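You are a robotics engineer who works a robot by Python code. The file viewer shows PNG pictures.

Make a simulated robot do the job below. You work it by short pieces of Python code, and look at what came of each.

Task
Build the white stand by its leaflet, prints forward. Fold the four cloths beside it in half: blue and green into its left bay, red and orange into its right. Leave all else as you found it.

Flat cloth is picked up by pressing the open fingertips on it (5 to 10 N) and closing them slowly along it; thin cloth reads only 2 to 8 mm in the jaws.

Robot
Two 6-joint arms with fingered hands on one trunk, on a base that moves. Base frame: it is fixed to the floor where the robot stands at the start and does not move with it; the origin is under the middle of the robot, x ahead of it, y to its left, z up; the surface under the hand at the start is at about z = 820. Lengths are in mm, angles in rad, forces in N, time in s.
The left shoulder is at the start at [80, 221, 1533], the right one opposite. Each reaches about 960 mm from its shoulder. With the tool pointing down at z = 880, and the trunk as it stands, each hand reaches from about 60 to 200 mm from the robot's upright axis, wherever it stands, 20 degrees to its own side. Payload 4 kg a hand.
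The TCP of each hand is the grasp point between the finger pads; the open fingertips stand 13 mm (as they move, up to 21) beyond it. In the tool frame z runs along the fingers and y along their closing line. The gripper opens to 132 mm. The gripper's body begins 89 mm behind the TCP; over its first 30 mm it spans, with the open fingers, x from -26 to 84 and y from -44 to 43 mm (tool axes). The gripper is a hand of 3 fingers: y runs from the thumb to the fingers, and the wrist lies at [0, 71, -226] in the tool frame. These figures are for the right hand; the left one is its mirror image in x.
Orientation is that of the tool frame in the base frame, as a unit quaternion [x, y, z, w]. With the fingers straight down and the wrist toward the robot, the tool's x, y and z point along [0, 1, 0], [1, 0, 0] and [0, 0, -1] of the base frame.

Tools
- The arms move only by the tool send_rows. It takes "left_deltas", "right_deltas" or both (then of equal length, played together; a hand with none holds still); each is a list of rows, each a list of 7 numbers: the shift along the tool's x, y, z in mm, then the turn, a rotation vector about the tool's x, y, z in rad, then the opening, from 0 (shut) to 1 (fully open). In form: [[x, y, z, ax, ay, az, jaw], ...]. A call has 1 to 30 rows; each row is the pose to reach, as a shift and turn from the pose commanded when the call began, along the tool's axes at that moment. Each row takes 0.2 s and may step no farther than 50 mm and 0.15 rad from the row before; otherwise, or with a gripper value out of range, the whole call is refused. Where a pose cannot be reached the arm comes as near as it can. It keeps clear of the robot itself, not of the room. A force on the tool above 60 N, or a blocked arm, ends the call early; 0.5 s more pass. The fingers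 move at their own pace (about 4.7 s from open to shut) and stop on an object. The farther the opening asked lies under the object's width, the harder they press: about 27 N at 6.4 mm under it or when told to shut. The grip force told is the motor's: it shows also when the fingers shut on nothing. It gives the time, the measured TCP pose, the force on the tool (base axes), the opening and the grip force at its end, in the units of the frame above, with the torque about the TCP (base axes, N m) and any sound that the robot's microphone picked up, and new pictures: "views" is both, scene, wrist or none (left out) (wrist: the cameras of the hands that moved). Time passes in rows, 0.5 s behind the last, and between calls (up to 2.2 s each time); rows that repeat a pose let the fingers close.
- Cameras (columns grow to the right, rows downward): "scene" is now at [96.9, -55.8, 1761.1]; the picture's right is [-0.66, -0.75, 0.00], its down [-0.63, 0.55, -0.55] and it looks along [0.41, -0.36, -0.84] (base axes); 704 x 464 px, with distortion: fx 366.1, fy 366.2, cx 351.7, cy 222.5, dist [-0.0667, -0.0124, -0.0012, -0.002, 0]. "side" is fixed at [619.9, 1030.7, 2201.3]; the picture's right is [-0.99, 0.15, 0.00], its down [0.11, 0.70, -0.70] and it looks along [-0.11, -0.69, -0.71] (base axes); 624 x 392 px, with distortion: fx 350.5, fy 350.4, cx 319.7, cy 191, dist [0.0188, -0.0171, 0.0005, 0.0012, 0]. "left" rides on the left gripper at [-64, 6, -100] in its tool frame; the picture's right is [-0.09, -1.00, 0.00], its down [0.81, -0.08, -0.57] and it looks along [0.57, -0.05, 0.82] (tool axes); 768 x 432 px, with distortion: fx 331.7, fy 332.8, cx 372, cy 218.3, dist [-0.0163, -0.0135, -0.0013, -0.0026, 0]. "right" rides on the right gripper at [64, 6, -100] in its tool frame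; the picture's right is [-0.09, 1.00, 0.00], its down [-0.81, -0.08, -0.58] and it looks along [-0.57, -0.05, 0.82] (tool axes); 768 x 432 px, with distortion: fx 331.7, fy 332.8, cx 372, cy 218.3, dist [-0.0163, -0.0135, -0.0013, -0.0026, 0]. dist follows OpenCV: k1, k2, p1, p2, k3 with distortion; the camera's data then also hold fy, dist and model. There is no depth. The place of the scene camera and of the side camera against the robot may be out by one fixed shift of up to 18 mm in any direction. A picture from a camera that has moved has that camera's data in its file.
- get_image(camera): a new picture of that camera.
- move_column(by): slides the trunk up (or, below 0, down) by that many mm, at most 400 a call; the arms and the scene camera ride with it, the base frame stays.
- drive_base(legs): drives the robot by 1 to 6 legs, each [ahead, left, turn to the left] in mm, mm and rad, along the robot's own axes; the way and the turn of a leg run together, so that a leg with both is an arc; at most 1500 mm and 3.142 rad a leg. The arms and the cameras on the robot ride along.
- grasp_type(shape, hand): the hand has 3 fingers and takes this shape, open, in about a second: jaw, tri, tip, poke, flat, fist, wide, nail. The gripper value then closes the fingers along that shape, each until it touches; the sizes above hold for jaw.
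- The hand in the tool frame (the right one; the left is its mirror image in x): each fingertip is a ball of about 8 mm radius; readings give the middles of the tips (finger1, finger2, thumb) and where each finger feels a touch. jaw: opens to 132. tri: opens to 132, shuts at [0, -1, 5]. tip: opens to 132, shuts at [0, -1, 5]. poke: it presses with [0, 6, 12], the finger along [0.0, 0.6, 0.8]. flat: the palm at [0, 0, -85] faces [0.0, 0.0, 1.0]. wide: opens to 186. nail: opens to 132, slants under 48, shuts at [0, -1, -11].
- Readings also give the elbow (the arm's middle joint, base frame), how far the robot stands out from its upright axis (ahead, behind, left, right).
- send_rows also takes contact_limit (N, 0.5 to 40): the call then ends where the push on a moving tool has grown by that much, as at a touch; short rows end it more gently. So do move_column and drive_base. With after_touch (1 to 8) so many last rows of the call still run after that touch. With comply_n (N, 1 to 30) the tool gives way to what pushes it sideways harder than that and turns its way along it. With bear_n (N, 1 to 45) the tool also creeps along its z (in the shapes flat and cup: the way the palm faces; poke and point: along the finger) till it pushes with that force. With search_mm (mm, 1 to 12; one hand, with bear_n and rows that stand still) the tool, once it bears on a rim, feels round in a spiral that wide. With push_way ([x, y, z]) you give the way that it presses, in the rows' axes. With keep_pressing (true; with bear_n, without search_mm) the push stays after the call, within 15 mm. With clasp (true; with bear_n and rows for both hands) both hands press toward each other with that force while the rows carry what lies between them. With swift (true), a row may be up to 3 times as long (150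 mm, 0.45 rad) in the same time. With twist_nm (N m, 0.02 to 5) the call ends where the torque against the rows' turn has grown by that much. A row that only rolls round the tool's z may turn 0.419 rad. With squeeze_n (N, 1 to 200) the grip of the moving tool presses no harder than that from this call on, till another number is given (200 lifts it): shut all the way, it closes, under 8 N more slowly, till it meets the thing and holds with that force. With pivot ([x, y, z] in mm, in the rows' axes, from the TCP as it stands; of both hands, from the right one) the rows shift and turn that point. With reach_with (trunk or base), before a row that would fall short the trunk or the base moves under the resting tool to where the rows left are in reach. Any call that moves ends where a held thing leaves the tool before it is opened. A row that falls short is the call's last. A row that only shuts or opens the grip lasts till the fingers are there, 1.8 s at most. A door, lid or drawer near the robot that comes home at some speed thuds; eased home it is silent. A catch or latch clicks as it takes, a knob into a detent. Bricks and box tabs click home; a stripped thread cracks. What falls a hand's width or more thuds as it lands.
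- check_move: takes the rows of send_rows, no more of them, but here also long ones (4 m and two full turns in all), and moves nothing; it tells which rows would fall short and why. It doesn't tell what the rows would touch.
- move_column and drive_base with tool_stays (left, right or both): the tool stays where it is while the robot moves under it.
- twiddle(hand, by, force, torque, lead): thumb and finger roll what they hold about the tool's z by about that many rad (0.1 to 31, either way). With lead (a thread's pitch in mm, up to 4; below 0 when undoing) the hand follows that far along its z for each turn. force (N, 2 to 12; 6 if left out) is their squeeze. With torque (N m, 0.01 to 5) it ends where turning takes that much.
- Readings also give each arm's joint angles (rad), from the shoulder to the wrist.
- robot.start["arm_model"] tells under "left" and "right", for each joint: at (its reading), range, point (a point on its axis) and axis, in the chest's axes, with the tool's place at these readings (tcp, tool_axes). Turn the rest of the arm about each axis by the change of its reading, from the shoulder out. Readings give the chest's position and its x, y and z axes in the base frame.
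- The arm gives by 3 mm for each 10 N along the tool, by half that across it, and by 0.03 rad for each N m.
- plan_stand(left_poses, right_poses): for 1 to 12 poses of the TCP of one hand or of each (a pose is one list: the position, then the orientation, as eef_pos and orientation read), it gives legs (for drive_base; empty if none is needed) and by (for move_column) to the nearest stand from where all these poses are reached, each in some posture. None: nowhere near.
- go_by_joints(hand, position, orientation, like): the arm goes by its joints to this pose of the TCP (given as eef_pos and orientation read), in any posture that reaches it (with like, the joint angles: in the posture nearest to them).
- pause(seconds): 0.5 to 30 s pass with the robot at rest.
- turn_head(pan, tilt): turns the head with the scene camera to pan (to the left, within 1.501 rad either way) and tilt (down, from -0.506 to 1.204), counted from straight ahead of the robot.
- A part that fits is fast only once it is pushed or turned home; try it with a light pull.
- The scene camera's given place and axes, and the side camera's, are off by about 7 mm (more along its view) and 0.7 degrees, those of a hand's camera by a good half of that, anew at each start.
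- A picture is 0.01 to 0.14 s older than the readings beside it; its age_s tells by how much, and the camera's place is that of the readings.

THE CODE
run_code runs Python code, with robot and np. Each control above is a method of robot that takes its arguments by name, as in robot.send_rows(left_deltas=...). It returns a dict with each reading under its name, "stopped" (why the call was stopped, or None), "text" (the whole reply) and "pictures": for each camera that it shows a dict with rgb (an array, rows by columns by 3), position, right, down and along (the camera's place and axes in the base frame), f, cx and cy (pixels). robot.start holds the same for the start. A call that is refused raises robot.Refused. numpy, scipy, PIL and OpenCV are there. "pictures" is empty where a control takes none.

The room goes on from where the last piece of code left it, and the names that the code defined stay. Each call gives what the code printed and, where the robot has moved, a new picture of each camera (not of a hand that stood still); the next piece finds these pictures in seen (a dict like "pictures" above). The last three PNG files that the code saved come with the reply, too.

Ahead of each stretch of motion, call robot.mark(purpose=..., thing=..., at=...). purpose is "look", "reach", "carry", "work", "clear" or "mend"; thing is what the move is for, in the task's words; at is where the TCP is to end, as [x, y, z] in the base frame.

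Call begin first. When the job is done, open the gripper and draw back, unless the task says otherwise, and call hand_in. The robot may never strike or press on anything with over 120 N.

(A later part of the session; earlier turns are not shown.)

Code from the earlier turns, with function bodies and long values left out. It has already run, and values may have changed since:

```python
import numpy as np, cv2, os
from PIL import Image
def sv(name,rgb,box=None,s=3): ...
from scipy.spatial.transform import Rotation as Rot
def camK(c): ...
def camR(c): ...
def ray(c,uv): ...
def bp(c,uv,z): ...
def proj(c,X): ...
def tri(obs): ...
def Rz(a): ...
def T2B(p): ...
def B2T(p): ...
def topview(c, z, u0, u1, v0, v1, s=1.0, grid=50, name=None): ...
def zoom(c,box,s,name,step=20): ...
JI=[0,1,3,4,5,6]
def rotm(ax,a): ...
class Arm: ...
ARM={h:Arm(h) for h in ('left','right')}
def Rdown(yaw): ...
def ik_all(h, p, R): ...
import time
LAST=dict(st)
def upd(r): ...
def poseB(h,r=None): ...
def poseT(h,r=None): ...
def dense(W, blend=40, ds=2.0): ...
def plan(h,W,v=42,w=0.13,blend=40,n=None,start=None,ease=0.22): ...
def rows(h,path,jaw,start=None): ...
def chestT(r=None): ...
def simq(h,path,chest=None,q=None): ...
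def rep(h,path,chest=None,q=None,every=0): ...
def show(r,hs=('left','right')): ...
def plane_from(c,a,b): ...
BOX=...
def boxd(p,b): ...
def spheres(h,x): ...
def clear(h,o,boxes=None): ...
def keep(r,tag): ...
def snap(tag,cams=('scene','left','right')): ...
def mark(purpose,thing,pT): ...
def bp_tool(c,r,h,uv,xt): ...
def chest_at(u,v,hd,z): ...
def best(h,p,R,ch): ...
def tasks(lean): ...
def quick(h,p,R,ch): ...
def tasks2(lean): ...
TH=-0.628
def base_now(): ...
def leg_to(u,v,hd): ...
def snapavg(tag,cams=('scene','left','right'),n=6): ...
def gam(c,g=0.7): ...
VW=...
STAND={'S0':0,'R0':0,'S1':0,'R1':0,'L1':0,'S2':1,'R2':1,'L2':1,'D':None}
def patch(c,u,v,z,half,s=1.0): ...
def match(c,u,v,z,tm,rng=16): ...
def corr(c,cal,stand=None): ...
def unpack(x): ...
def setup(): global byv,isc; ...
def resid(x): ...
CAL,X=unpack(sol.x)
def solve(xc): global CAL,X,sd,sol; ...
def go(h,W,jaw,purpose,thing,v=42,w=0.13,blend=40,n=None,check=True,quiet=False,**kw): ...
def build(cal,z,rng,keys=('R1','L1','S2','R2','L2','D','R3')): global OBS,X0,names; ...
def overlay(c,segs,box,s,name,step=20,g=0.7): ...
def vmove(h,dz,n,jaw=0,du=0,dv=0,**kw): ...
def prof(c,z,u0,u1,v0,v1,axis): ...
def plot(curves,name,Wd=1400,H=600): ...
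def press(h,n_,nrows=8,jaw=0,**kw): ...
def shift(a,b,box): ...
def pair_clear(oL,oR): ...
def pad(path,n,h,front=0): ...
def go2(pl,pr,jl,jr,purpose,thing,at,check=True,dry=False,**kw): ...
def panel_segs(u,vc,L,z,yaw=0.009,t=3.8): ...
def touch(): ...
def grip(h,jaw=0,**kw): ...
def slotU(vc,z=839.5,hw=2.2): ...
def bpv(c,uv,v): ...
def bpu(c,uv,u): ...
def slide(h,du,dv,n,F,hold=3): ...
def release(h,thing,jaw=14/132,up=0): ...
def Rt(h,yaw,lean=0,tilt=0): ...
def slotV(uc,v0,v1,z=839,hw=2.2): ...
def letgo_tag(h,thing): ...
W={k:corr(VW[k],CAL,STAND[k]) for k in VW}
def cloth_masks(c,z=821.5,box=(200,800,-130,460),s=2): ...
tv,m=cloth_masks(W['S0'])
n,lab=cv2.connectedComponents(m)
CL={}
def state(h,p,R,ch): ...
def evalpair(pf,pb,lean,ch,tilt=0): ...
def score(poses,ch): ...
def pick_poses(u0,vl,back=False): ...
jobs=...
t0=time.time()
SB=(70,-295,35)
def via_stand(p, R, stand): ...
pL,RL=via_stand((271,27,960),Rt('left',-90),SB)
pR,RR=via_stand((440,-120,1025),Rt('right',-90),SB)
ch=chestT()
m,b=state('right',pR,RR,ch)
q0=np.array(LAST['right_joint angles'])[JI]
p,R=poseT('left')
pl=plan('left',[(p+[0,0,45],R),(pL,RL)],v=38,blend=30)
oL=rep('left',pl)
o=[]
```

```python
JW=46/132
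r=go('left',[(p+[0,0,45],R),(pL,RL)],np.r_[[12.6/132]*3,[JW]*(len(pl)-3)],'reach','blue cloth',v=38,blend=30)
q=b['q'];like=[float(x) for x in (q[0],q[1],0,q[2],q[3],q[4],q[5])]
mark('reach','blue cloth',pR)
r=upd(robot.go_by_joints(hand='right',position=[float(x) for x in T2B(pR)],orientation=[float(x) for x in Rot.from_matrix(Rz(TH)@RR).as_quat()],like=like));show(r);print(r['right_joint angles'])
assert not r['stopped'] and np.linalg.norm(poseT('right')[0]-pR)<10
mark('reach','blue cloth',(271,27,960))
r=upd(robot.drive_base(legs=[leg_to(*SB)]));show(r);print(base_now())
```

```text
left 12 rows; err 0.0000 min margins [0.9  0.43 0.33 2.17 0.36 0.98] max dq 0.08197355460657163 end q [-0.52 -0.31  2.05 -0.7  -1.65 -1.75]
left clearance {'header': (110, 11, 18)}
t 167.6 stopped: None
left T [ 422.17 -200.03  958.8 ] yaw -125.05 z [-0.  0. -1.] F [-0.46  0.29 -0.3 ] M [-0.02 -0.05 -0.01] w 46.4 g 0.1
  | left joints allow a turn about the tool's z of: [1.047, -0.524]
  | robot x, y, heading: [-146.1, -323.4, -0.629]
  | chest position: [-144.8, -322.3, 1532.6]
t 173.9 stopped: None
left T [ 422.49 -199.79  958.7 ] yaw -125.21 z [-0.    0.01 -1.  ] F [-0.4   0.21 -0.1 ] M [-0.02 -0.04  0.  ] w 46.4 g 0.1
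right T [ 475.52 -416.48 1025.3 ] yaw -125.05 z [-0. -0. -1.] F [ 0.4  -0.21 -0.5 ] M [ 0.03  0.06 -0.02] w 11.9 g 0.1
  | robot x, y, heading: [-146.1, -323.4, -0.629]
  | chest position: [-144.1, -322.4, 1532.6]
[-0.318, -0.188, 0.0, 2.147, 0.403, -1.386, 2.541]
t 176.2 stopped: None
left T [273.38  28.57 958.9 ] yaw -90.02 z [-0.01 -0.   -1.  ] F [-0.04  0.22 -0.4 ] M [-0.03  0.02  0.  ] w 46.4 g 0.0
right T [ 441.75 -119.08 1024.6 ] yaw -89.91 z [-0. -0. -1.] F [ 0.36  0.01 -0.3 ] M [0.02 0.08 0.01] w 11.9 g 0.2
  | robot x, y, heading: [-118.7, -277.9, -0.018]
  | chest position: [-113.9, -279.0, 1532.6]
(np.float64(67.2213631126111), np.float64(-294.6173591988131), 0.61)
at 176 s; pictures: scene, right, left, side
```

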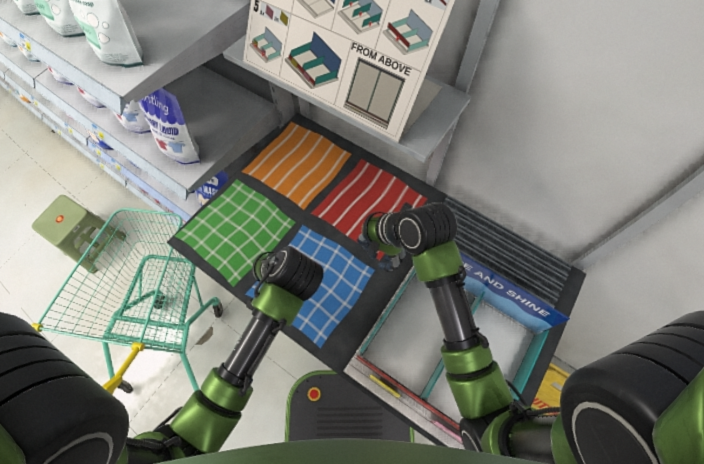

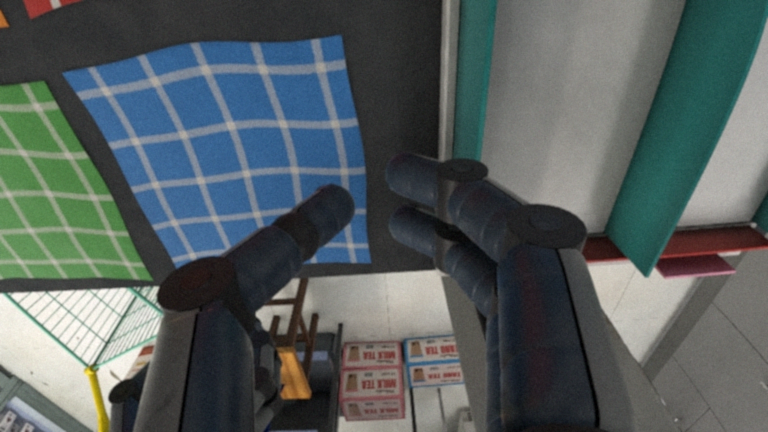

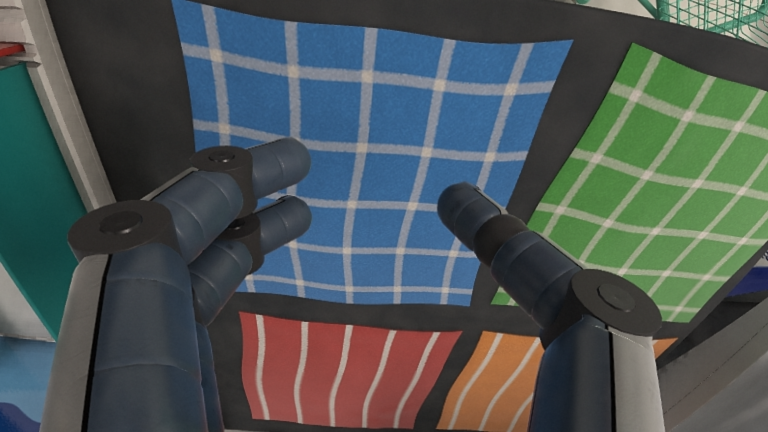

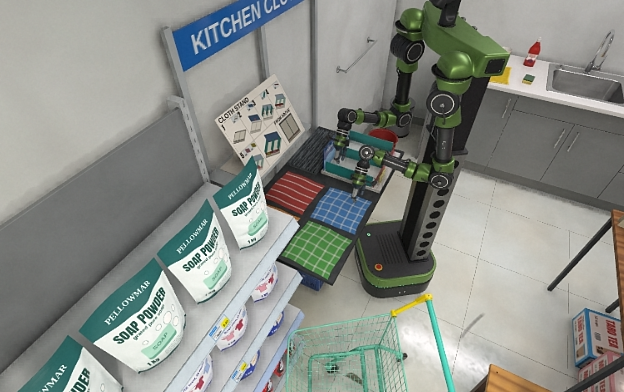

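```python
V40=snapavg('blue ready',('left','right'),n=3)
a=topview(corr(V40['left'],CAL),821.5,200,520,-130,180,2,grid=25);b_=topview(corr(V40['right'],CAL),821.5,200,520,-130,180,2,grid=25)
for im in (a,b_):
    for u,v in ((271,27),(442,25.3)): cv2.circle(im,(int((180-v)*2),int((520-u)*2)),6,(255,0,0),2)
Image.fromarray(np.hstack([a,b_])).save('a.png')
```

```text
at 176 s; pictures: a.png
```

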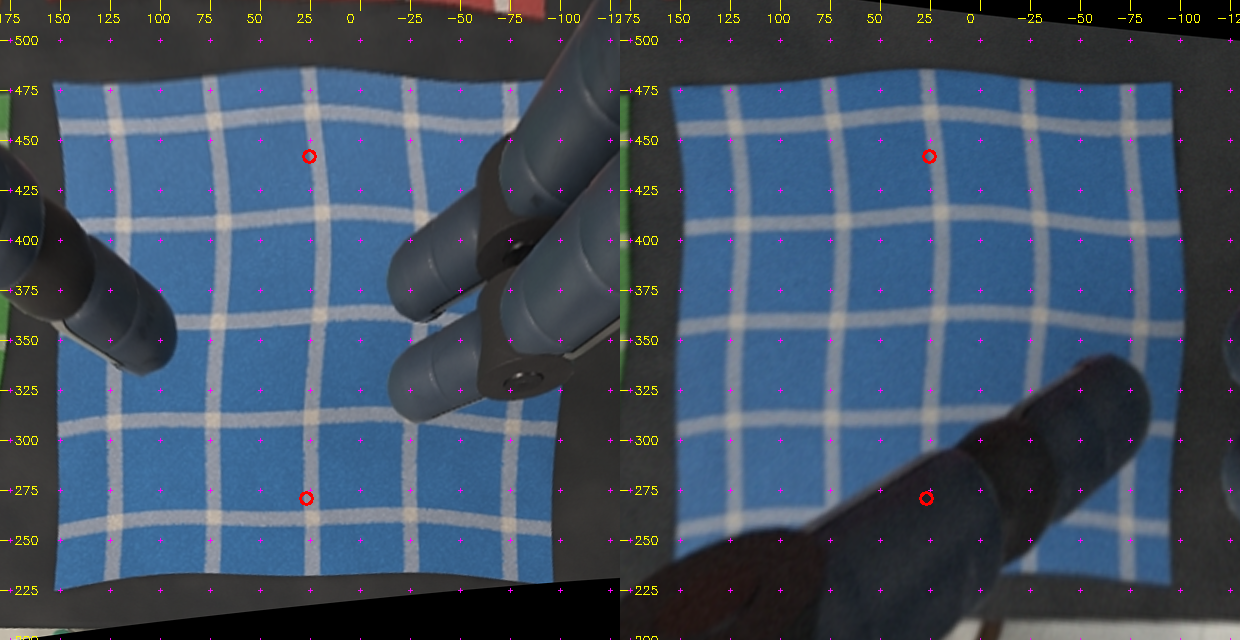

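```python
RL0=Rt('left',-90.5,0,-1);RR0=Rt('right',-90.5,0,-1)
pl=plan('left',[((271,27.3,900),RL0),((271,27.3,840),RL0)],v=14,blend=20)
pr=plan('right',[((443,25.5,915),RR0),((443,25.5,840),RR0)],v=30,blend=40)
n=max(len(pl),len(pr));pl=plan('left',[((271,27.3,900),RL0),((271,27.3,840),RL0)],n=n,blend=20);pr=plan('right',[((443,25.5,915),RR0),((443,25.5,840),RR0)],n=n,blend=40)
r=go2(pl,pr,JW,JW,'reach','blue cloth',(271,27.3,840))
F0={h:B2T(LAST[h+'_ft_force']) for h in ('left','right')}
z=[0,0,0,0,0,0,JW]
mark('reach','blue cloth',(271,27.3,833))
r=upd(robot.send_rows(left_deltas=[z]*7,right_deltas=[z]*7,bear_n=7,views='wrist'));show(r);touch();print(r['left_fingertips'],r['right_fingertips'])
```

```text
left 11 rows; err 0.0001 min margins [1.35 0.84 0.53 2.17 0.37 1.25] max dq 0.04644405544286179 end q [-0.51 -0.28  1.68 -0.69 -1.37 -1.55]
right 11 rows; err 0.0000 min margins [1.34 0.98 0.45 2.46 0.63 0.38] max dq 0.12209814463042679 end q [-0.52  0.16  1.21  0.38 -0.78  2.53]
left clearance {}
right clearance {'leafshelf': (81, 0, 16), 'leaf1': (140, 1, 16), 'header': (123, 0, 19)}
between arms 62
t 179.6 stopped: None
left T [269.64  27.58 840.4 ] yaw -90.38 z [ 0.   -0.02 -1.  ] F [0.04 0.28 0.2 ] M [-0.03  0.02  0.02] w 46.4 g 0.0
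right T [442.58  25.98 840.1 ] yaw -90.38 z [ 0.01 -0.02 -1.  ] F [0.13 0.34 0.  ] M [-0.07  0.03  0.  ] w 45.4 g 0.1
  | left joints allow a turn about the tool's z of: [1.047, -1.222]
  | right joints allow a turn about the tool's z of: [0.175, -2.094]
  | robot x, y, heading: [-118.7, -277.8, -0.02]
  | chest position: [-113.5, -277.4, 1532.6]
t 181.1 stopped: None
left T [270.07  27.16 834.7 ] yaw -90.27 z [ 0.   -0.01 -1.  ] F [-1.68  0.27  8.4 ] M [0.13 0.04 0.02] w 45.6 g 0.1
right T [442.58  26.48 834.9 ] yaw -90.38 z [ 0.01 -0.01 -1.  ] F [-0.18 -0.26  6.6 ] M [0.07 0.07 0.03] w 45.9 g 0.1
  | left joints allow a turn about the tool's z of: [1.047, -1.222]
  | right joints allow a turn about the tool's z of: [0.175, -1.92]
  | robot x, y, heading: [-118.7, -277.8, -0.02]
  | chest position: [-115.3, -277.7, 1532.7]
['left_touch: [-, -, [-1.3, -34.8, 14.2]]']
[[-12.0, 31.0, 4.8], [12.1, 29.8, 4.9], [0.6, -32.0, 4.3]] [[11.6, 31.6, 5.4], [-12.1, 31.7, 4.1], [1.3, -31.8, 4.1]]
at 181 s; pictures: scene, right, left, side
```

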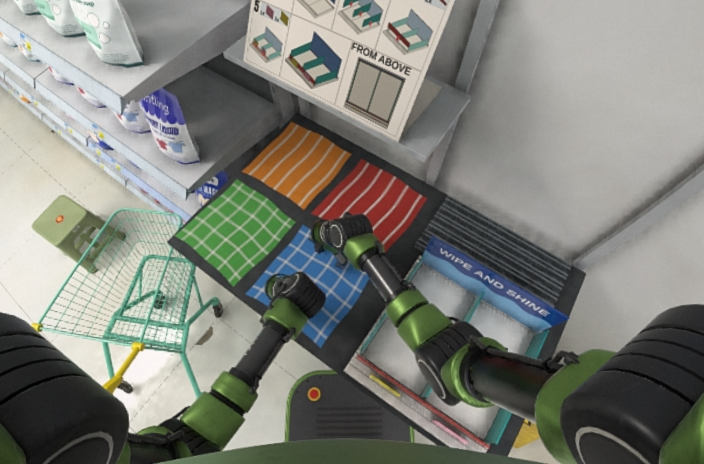

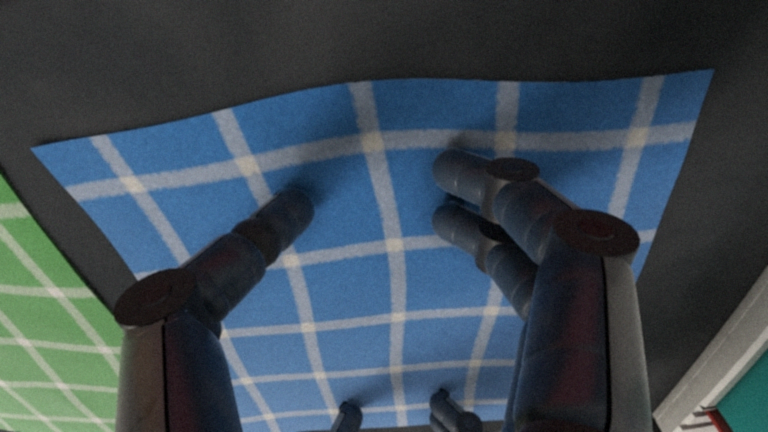

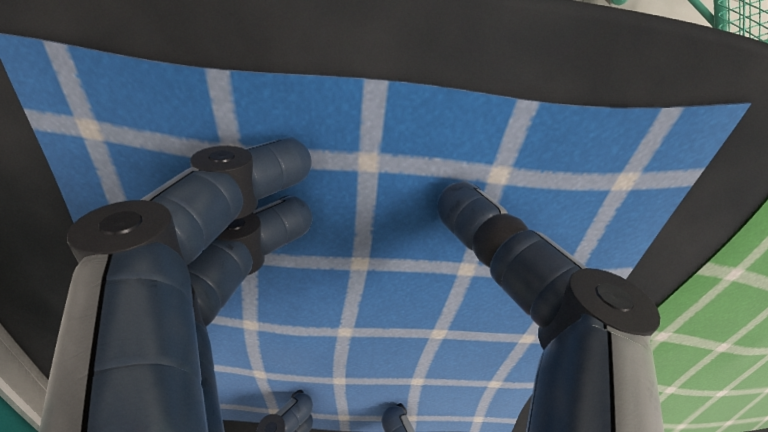

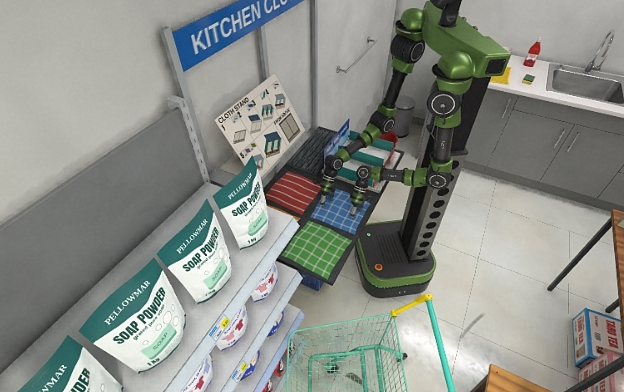

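```python
def pinch_rows(j0,ax=0.0,lead=3,n=12,hold=3):
    js=[j0]*lead+list(np.linspace(j0,0,n+1)[1:])+[0]*hold
    return [[0,0,0,float(ax*min(1,(i+1)/2)),0,0,float(j)] for i,j in enumerate(js)]
mark('work','pinch the blue cloth on its fold line',(270,27.2,834))
rw=pinch_rows(JW,np.radians(1.0))
r=upd(robot.send_rows(left_deltas=rw,right_deltas=rw,bear_n=7));show(r);touch();print(r['left_fingertips'],r['right_fingertips'])
```

```text
t 183.1 stopped: stopped in row 5 (right hand): the held thing left the tool; the commanded pose is now the measured one
left T [270.82  26.47 834.4 ] yaw -90.24 z [-0.   -0.01 -1.  ] F [-0.89 -2.01  2.8 ] M [-0.1  -0.07  0.02] w 25.4 g 4.1
right T [442.86  27.8  834.5 ] yaw -90.38 z [-0. -0. -1.] F [0.17 1.98 4.3 ] M [ 0.03  0.06 -0.02] w 38.3 g 0.0
  | left joints allow a turn about the tool's z of: [1.047, -1.222]
  | right joints allow a turn about the tool's z of: [0.175, -1.92]
  | robot x, y, heading: [-118.7, -277.8, -0.02]
  | chest position: [-114.0, -277.3, 1532.7]
  | stopped in row 5 (right hand): the held thing left the tool; the commanded pose is now the measured one
[]
[[-12.3, 20.8, 4.3], [12.1, 18.9, 4.9], [-0.4, -17.7, 2.3]] [[11.6, 26.4, 4.5], [-12.4, 26.8, 5.4], [0.7, -26.8, 3.3]]
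at 183 s; pictures: scene, right, left, side
```

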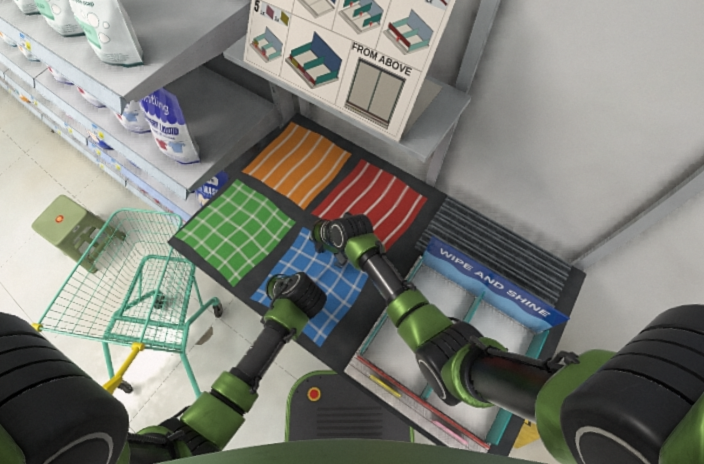

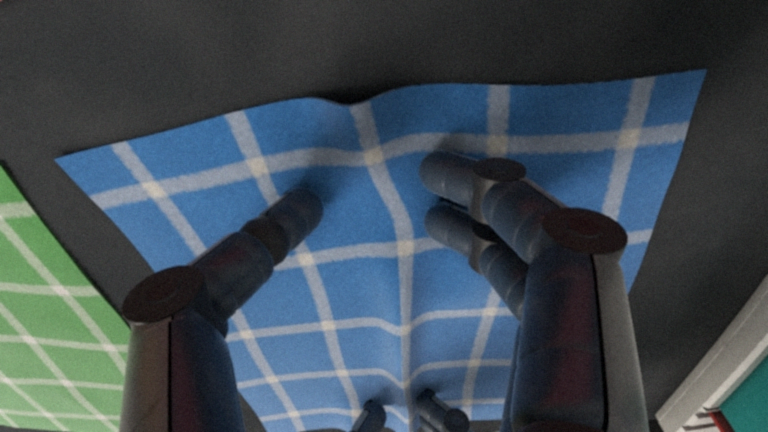

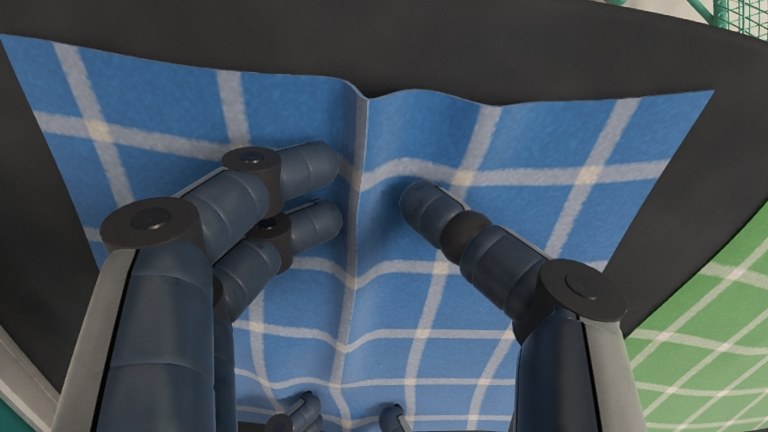

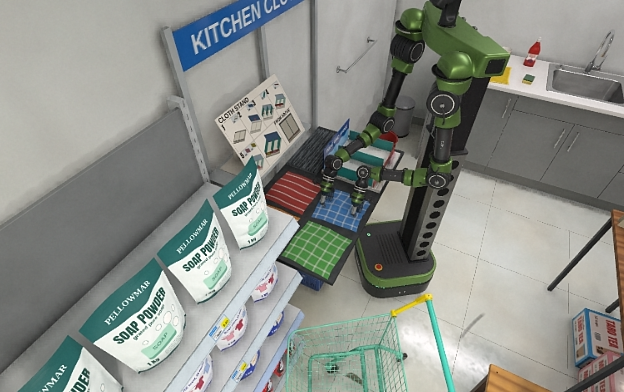

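```python
jl,jr=LAST['left_gripper_width']/132,LAST['right_gripper_width']/132
Z=lambda j:[0,0,0,0,0,0,float(j)]
r=upd(robot.send_rows(left_deltas=[Z(jl)]*4+[Z(0)]*8,right_deltas=[Z(jr)]*4+[Z(0)]*8,bear_n=7));show(r);touch();print(r['left_fingertips'],r['right_fingertips'])
```

```text
t 189.0 stopped: None
left T [270.95  25.44 831.5 ] yaw -90.38 z [ 0.   -0.01 -1.  ] F [ 0.06 -2.8   6.6 ] M [-0.06 -0.06 -0.01] w 10.5 g 27.1
right T [442.52  25.2  832.9 ] yaw -90.38 z [ 0.   -0.01 -1.  ] F [-0.97 -2.93  8.3 ] M [-0.09  0.06 -0.03] w 8.9 g 26.8
  | left joints allow a turn about the tool's z of: [1.047, -1.222]
  | right joints allow a turn about the tool's z of: [0.175, -1.92]
  | robot x, y, heading: [-118.7, -277.8, -0.02]
  | chest position: [-115.8, -278.5, 1532.7]
[]
[[-12.2, 8.1, 2.3], [12.0, 7.7, 1.4], [-0.5, -3.0, -1.2]] [[12.1, 16.0, 2.9], [-11.7, 16.6, 2.3], [-0.1, 4.0, -0.1]]
at 189 s; pictures: scene, right, left, side
```

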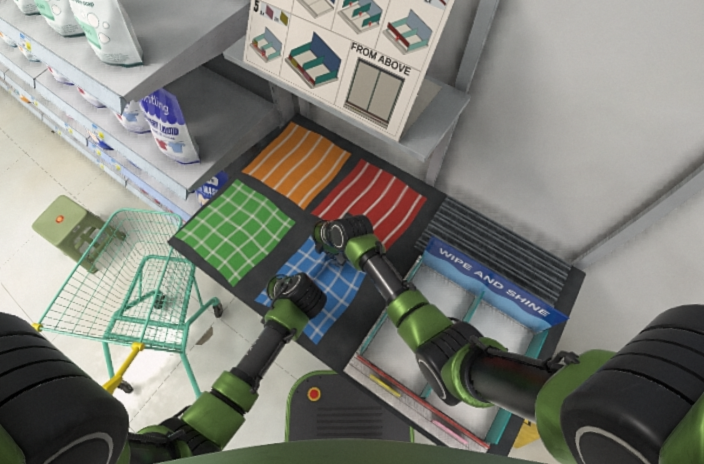

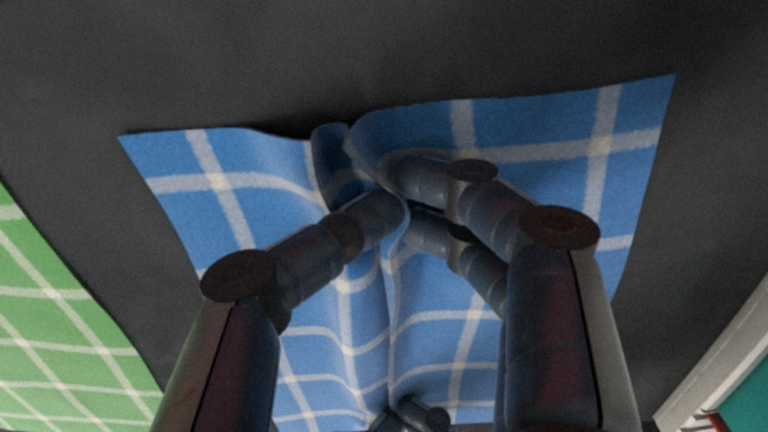

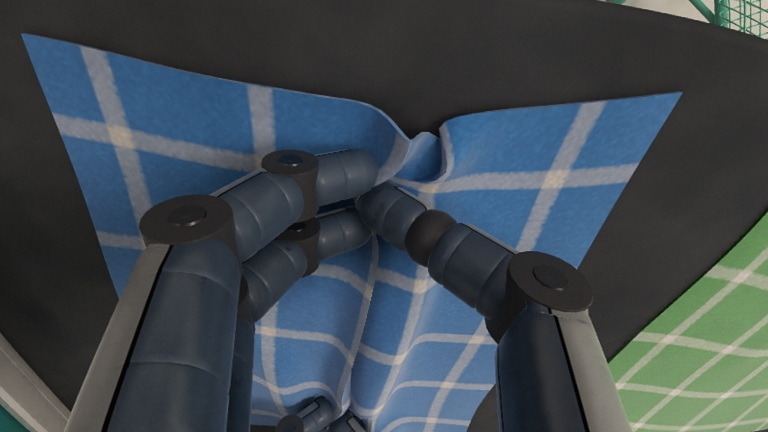

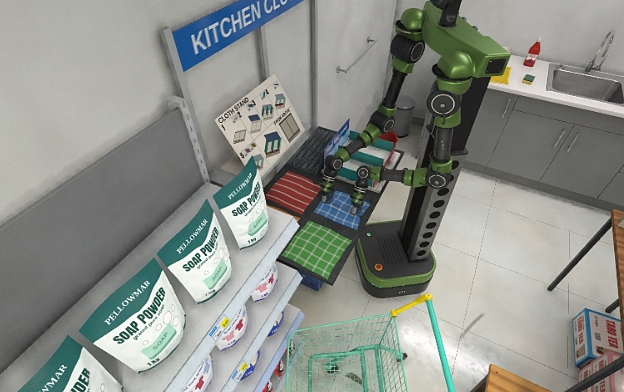

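```python
RL1=Rt('left',-90.5,8,0);RR1=Rt('right',-90.5,-10,0)
def plan2(WL,WR,v=25,blend=30,n=None,**k):
    if n is None: n=max(len(plan('left',WL,v=v,blend=blend,**k)),len(plan('right',WR,v=v,blend=blend,**k)))
    return plan('left',WL,n=n,blend=blend,**k),plan('right',WR,n=n,blend=blend,**k)
pl,pr=plan2([((271,25.5,880),poseT('left')[1]),((314,25.5,985),RL1)],[((442.5,25.3,880),poseT('right')[1]),((484,24,985),RR1)],v=18)
r=go2(pl,pr,0,0,'work','fold the blue cloth',(314,25.5,985));print(r['left_fingertips'],r['right_fingertips'])
V41=snapavg('blue hang',('scene','side'),n=4)
zoom(V41['side'],(290,150,390,240),10,'a.png',0)
zoom(V41['scene'],(230,170,420,340),6,'b.png',0)
```

```text
left 12 rows; err 0.0001 min margins [1.34 0.85 0.48 2.16 0.41 1.29] max dq 0.057411909045317344 end q [-0.53 -0.27  2.09 -0.68 -1.6  -1.71]
right 12 rows; err 0.0000 min margins [1.35 1.27 0.89 2.47 0.9  0.38] max dq 0.06348783382006484 end q [-0.51  0.12  1.68  0.17 -1.11  2.62]
left clearance {}
right clearance {'leafshelf': (76, 11, 16), 'leaf1': (122, 11, 16), 'header': (143, 0, 12)}
between arms 52
t 191.8 stopped: None
left T [314.35  26.43 982.4 ] yaw -90.34 z [ 0.14  0.   -0.99] F [-0.04 -0.28 -0.6 ] M [ 0.08 -0.13 -0.02] w 8.9 g 27.3
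right T [484.52  24.55 981.3 ] yaw -90.27 z [ 0.17 -0.   -0.98] F [-0.46 -0.21 -0.4 ] M [ 0.04  0.04 -0.03] w 8.1 g 27.1
  | left joints allow a turn about the tool's z of: [1.047, -0.524]
  | right joints allow a turn about the tool's z of: [0.175, -1.571]
  | robot x, y, heading: [-118.7, -277.8, -0.02]
  | chest position: [-113.3, -277.5, 1532.6]
[[-12.2, 8.1, 2.3], [12.1, 5.7, 1.1], [-0.5, -3.0, -1.2]] [[12.5, 14.8, 3.1], [-11.7, 16.6, 2.3], [0.0, 3.9, -0.7]]
at 194 s; pictures: scene, right, left, side, a.png, b.png
```

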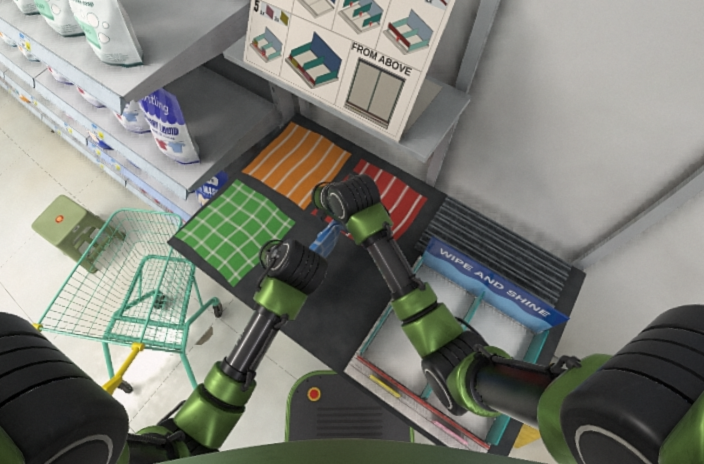

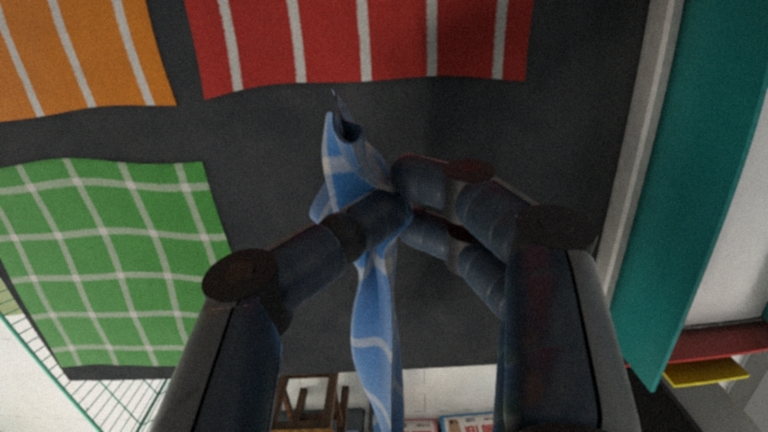

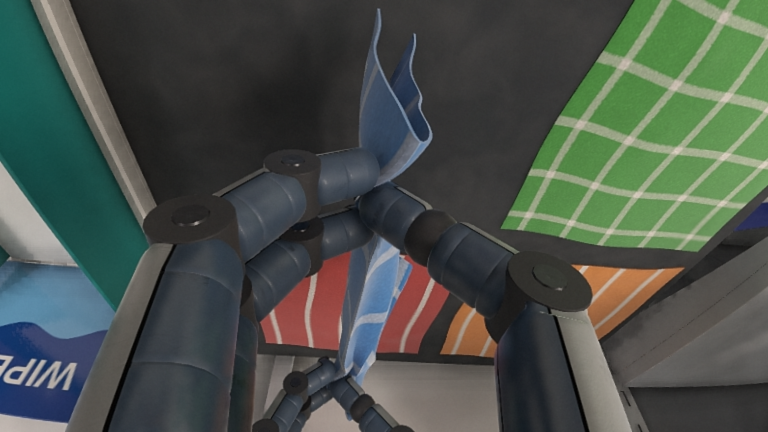

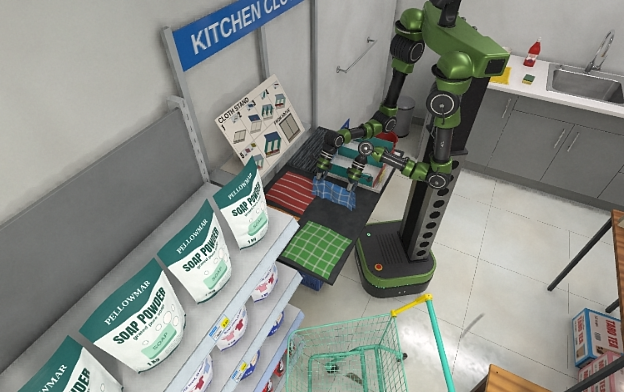

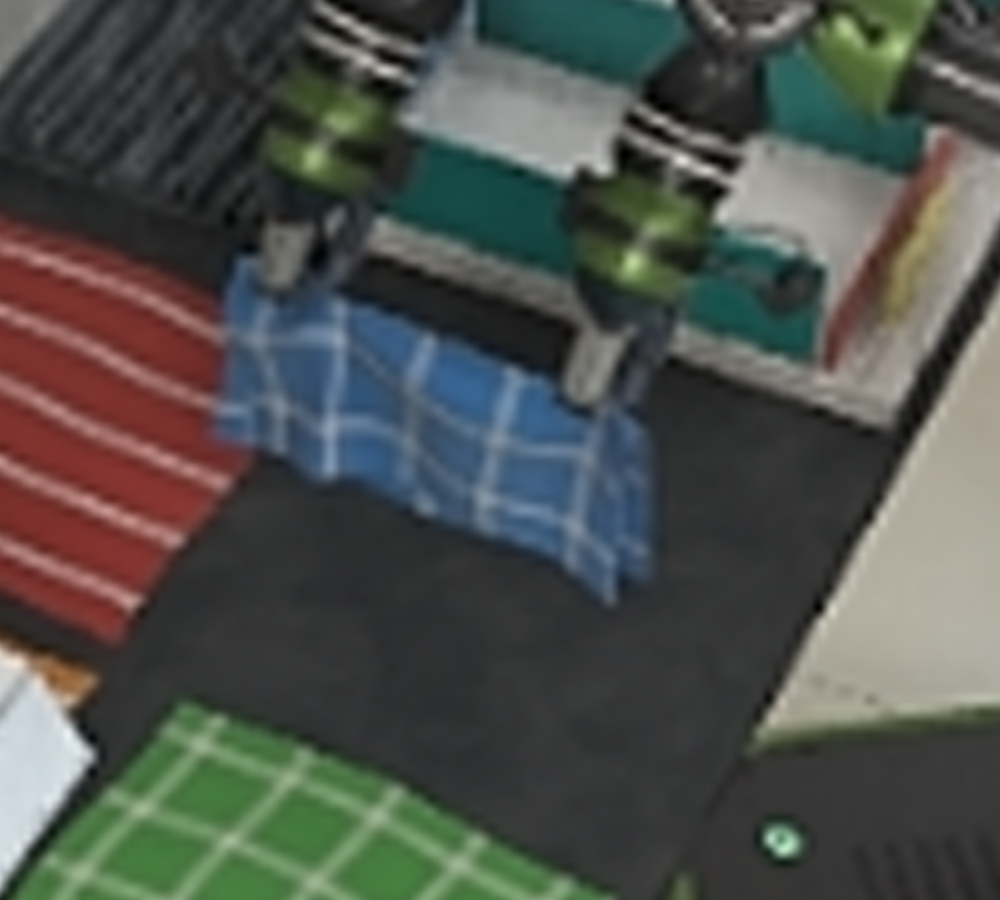

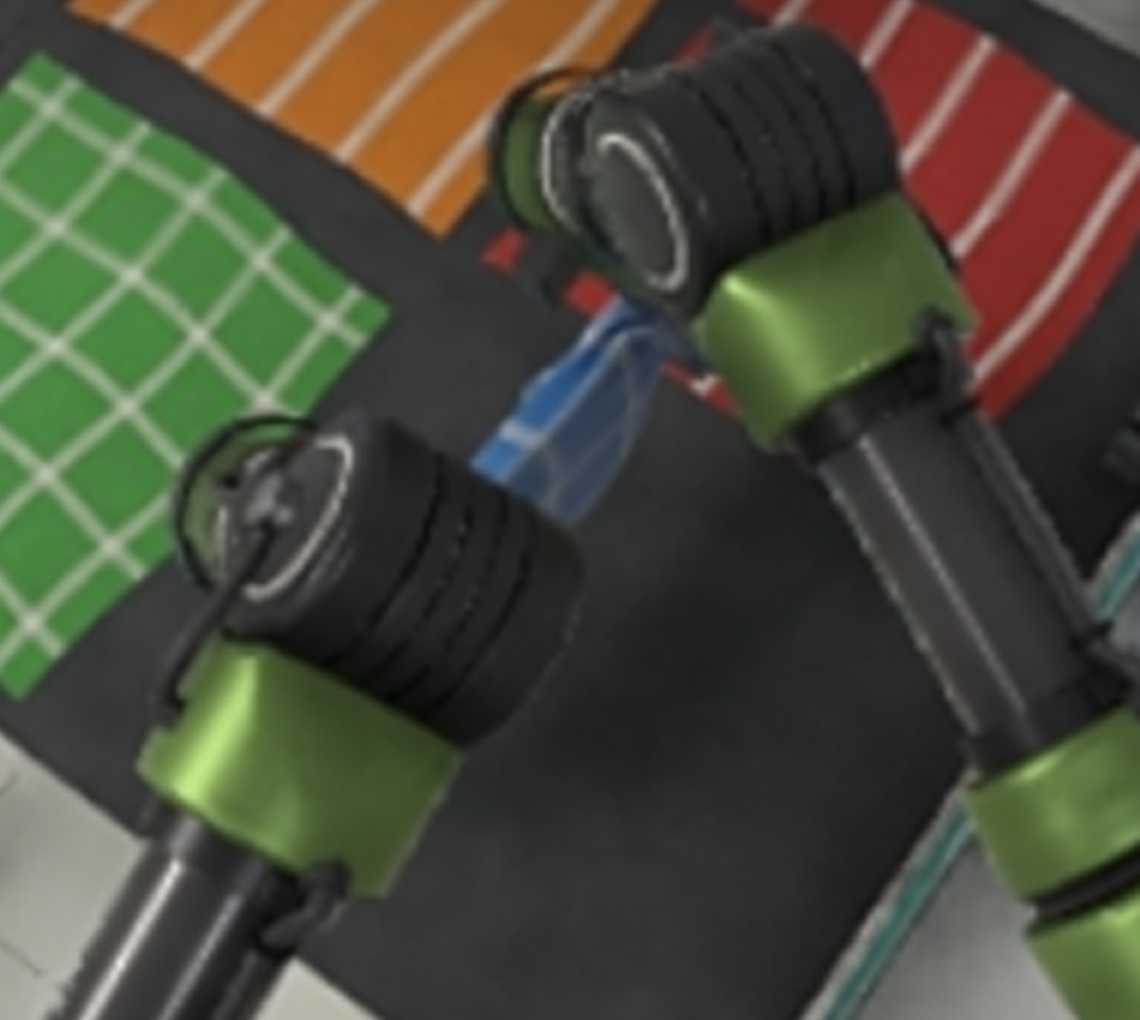

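```python
V41.update(snapavg('blue hang',('left','right'),n=2));C={k:corr(V41[k],CAL) for k in V41}
for a_,b2 in (((379,9),(355,208)),((379,9),(351,210.5)),((414,34),(351,210.5)),((414,34),(355,208))):
    X_,e=tri([(C['left'],a_),(C['side'],b2)]);print(B2T(X_),np.round(e,1))
print('back bottom',bpv(C['side'],[(311.7,193.5)],28),'top ends',bpv(C['side'],[(314,175.7),(354.5,192.5),(336,185)],32),'mid bottom',bpv(C['side'],[(332,201)],30))
X_,e=tri([(C['right'],(333,90)),(C['side'],(311.7,193.5))]);print(B2T(X_),e)
X_,e=tri([(C['left'],(428,140)),(C['side'],(354.5,192.5))]);print('front crest',B2T(X_),e)
X_,e=tri([(C['right'],(345,135)),(C['side'],(314,175.7))]);print('back crest',B2T(X_),e)
```

```text
[278.35  25.46 863.7 ] [0.1 0.1]
[290.96  27.09 835.34] [7. 7.]
[290.5   46.98 859.14] [0.7 0.7]
[277.85  43.15 885.19] [5.4 5.4]
back bottom [[529.71  28.   857.08]] top ends [[512.28  32.   998.7 ]
 [287.53  32.   979.77]
 [388.29  32.   987.07]] mid bottom [[407.43  30.   858.63]]
[519.86  47.33 879.28] [0.5241406420982803, 0.5241406420983904]
front crest [285.07  38.85 986.89] [0.21730580370806502, 0.21730580370833755]
back crest [514.28  29.44 995.64] [0.5800419186326085, 0.5800419186324541]
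at 195 s; pictures: none, as the robot has not moved
```

```python
FLOOR=838.5
def lay_way(vw,uf,ub,hend=26,xend=128,offR=7):
    # vw: inner face of the start wall at u=400; returns waypoints for both hands
    pts=[(-30,143,-6),(45,118,-20),(84,70,-28),(92,hend+6,-28),(xend,hend,-28)]
    WL=[((uf,vw-x-0.0085*(uf-400),FLOOR+h),Rt('left',-90.5,10,t)) for x,h,t in pts]
    WR=[((ub,vw-x+offR*min(1,max(0,x)/80)-0.0085*(ub-400),FLOOR+h),Rt('right',-90.5,-14,t)) for x,h,t in pts]
    return WL,WR
def evalway(WL,WR,ch):
    E=[]
    for (pf,Rf),(pb,Rb) in zip(WL,WR):
        mL,a=state('left',pf,Rf,ch);mR,b=state('right',pb,Rb,ch)
        if a is None or b is None: return np.array([min(mL,mR),-99,-99,-99,-99])
        A,B=spheres('left',a),spheres('right',b);S=np.r_[A,B]
        pc=(np.linalg.norm(A[:,None,:3]-B[None,:,:3],axis=2)-A[:,None,3]-B[None,:,3]).min()
        ob=min((boxd(S[:,:3],BOX[k])-S[:,3]).min() for k in ('leafshelf','leaf1','goods','wall','header'))
        Sc=(S[:,:3]-ch[0])@ch[1];col=(boxd(Sc,((-200,-50),(-110,110),(-1500,-100)))-S[:,3]).min()
        E.append((mL,mR,pc,ob,col))
    return np.array(E).min(0)
WL,WR=lay_way(-192.8,319,489)
for v in (-295,-340,-380,-420,-460,-500): print(v,evalway(WL,WR,chest_at(68,v,35,1533)))
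```

```text
-295 [ 0.1   0.49 10.97  8.63 69.71]
-340 [ 0.19  0.48 23.54  8.63 84.64]
-380 [ 0.27  0.41 30.53  8.63 96.78]
-420 [  0.35   0.35  36.3    8.63 110.04]
-460 [  0.43   0.3   41.07   8.63 101.68]
-500 [ 0.48  0.25 44.01  8.63 92.96]
at 195 s; pictures: none, as the robot has not moved
```

```python
print(poseT('left')[0], poseT('right')[0], base_now(), leg_to(68,-420,35))
print({k:LAST[k] for k in LAST if k not in ('pictures','text')}.keys())
```

```text
[314.35  26.43 982.4 ] [484.52  24.55 981.3 ] (np.float64(67.16261036003974), np.float64(-294.5364387807143), 0.608) [-71.12902042850524, -103.35608176397531, 0.0028652381980153185]
dict_keys(['stopped', 'clock', 'left_eef_pos', 'left_orientation', 'left_ft_force', 'left_ft_torque', 'left_gripper_width', 'left_grip_force', 'left_shape', 'left_fingertips', 'left_joint angles', 'left_elbow', 'right_eef_pos', 'right_orientation', 'right_ft_force', 'right_ft_torque', 'right_gripper_width', 'right_grip_force', 'right_shape', 'right_fingertips', 'right_joint angles', 'right_elbow', 'trunk travel left (down, up)', 'robot x, y, heading', 'stands out', 'chest position', 'chest axes', 'head pan, tilt', 'arm_model', "left joints allow a turn about the tool's z of", "right joints allow a turn about the tool's z of", 'right_touch', 'stopped in row 5 (right hand)', 'left_mean force', 'right_mean force', 'stopped in row 4 (right hand)', 'stopped in row 10 (right hand)', 'left_touch', 'stopped in row 8 (left hand)'])
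at 195 s; pictures: none, as the robot has not moved
```

```python
mark('carry','blue cloth',(400,-100,982))
r=upd(robot.drive_base(legs=[leg_to(68,-420,35)]));show(r)
print(base_now(),poseT('left')[0],poseT('right')[0])
WL,WR=lay_way(-192.8,319,489)
pl,pr=plan2(WL,WR,v=18)
print(len(pl))
go2(pl,pr,0,0,'carry','blue cloth',WL[-1][0],dry=True)
```

```text
t 197.2 stopped: None
left T [315.13 -97.2  982.  ] yaw -90.13 z [ 0.14 -0.   -0.99] F [ 0.34 -0.13 -0.4 ] M [ 0.05 -0.1   0.  ] w 8.9 g 26.5
right T [485.38 -98.16 981.4 ] yaw -90.17 z [ 0.17 -0.   -0.98] F [-0.8  -0.09 -0.1 ] M [ 0.01  0.02 -0.02] w 7.6 g 27.1
  | robot x, y, heading: [-188.6, -381.2, -0.018]
  | chest position: [-184.4, -378.6, 1532.7]
(np.float64(71.34958426779271), np.float64(-419.2763251422779), 0.61) [315.13 -97.2  982.  ] [485.38 -98.16 981.4 ]
20
left 20 rows; err 0.0000 min margins [0.94 0.86 0.46 2.18 0.34 1.31] max dq 0.05593663718247366 end q [-0.92 -0.25  1.73 -0.26 -1.39 -1.22]
right 20 rows; err 0.0000 min margins [1.36 1.02 0.75 2.69 0.67 0.34] max dq 0.047011879694514036 end q [-0.41 -0.13  1.62 -0.1  -1.18  2.61]
left clearance {}
right clearance {'leafshelf': (78, 0, 16), 'leaf1': (134, 0, 16), 'header': (9, 14, 16)}
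between arms 37
at 198 s; pictures: scene, right, left, side
```

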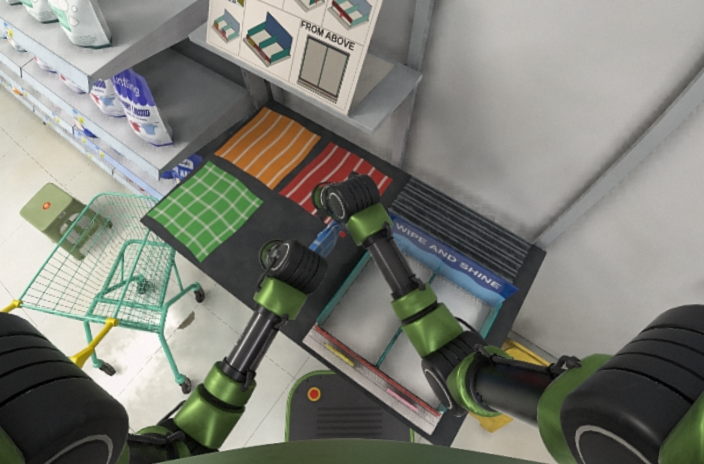

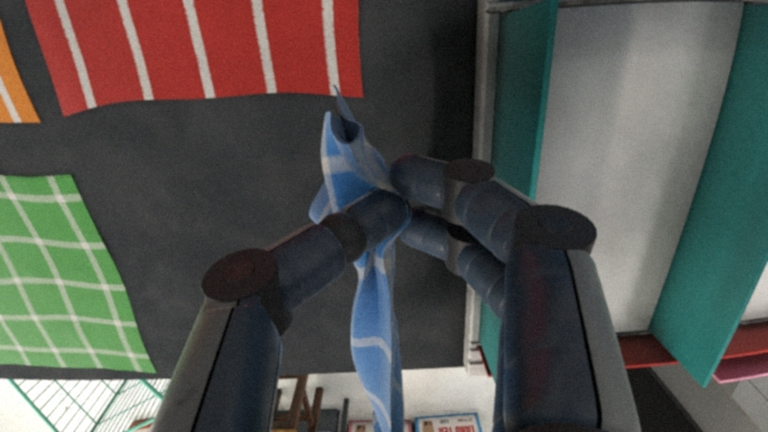

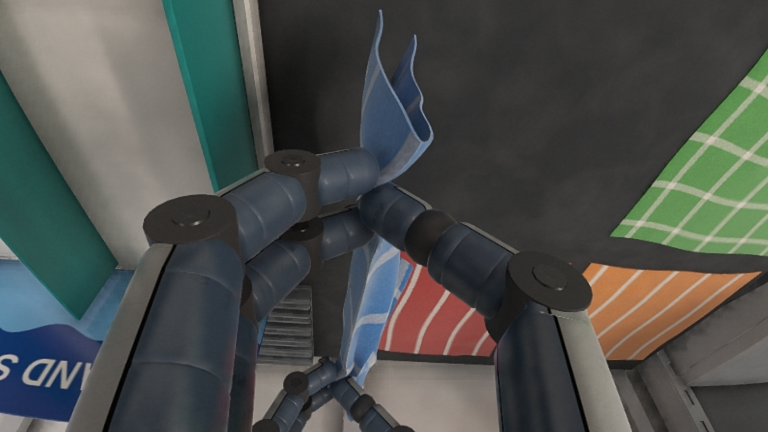

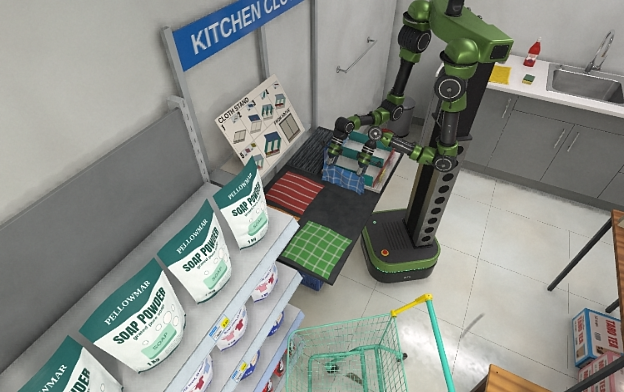

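```python
S=snapavg('prelay_blue',('left','right','scene'),3)
def standsegs():
    sg=[]
    for v in(-190.9,-363.1,-535.3):
        sg.append(((267,v-0.0085*(267-400),910),(555,v-0.0085*155,910),(255,255,0)))
    sg.append(((563,-190,994),(561,-537,994),(255,0,0)))
    sg.append(((258.8,-190,874),(256,-535,874),(255,0,255)))
    return sg
for k in('left','right'):
    c=corr(S[k],CAL);overlay(c,standsegs(),(0,0,768,432),1.5,f'ov_{k}.png',step=0)
overlay(corr(S['scene'],CAL),standsegs(),(280,180,560,450),4,'ov_scene.png',step=0);
```

```text
at 201 s; pictures: ov_left.png, ov_right.png, ov_scene.png
```

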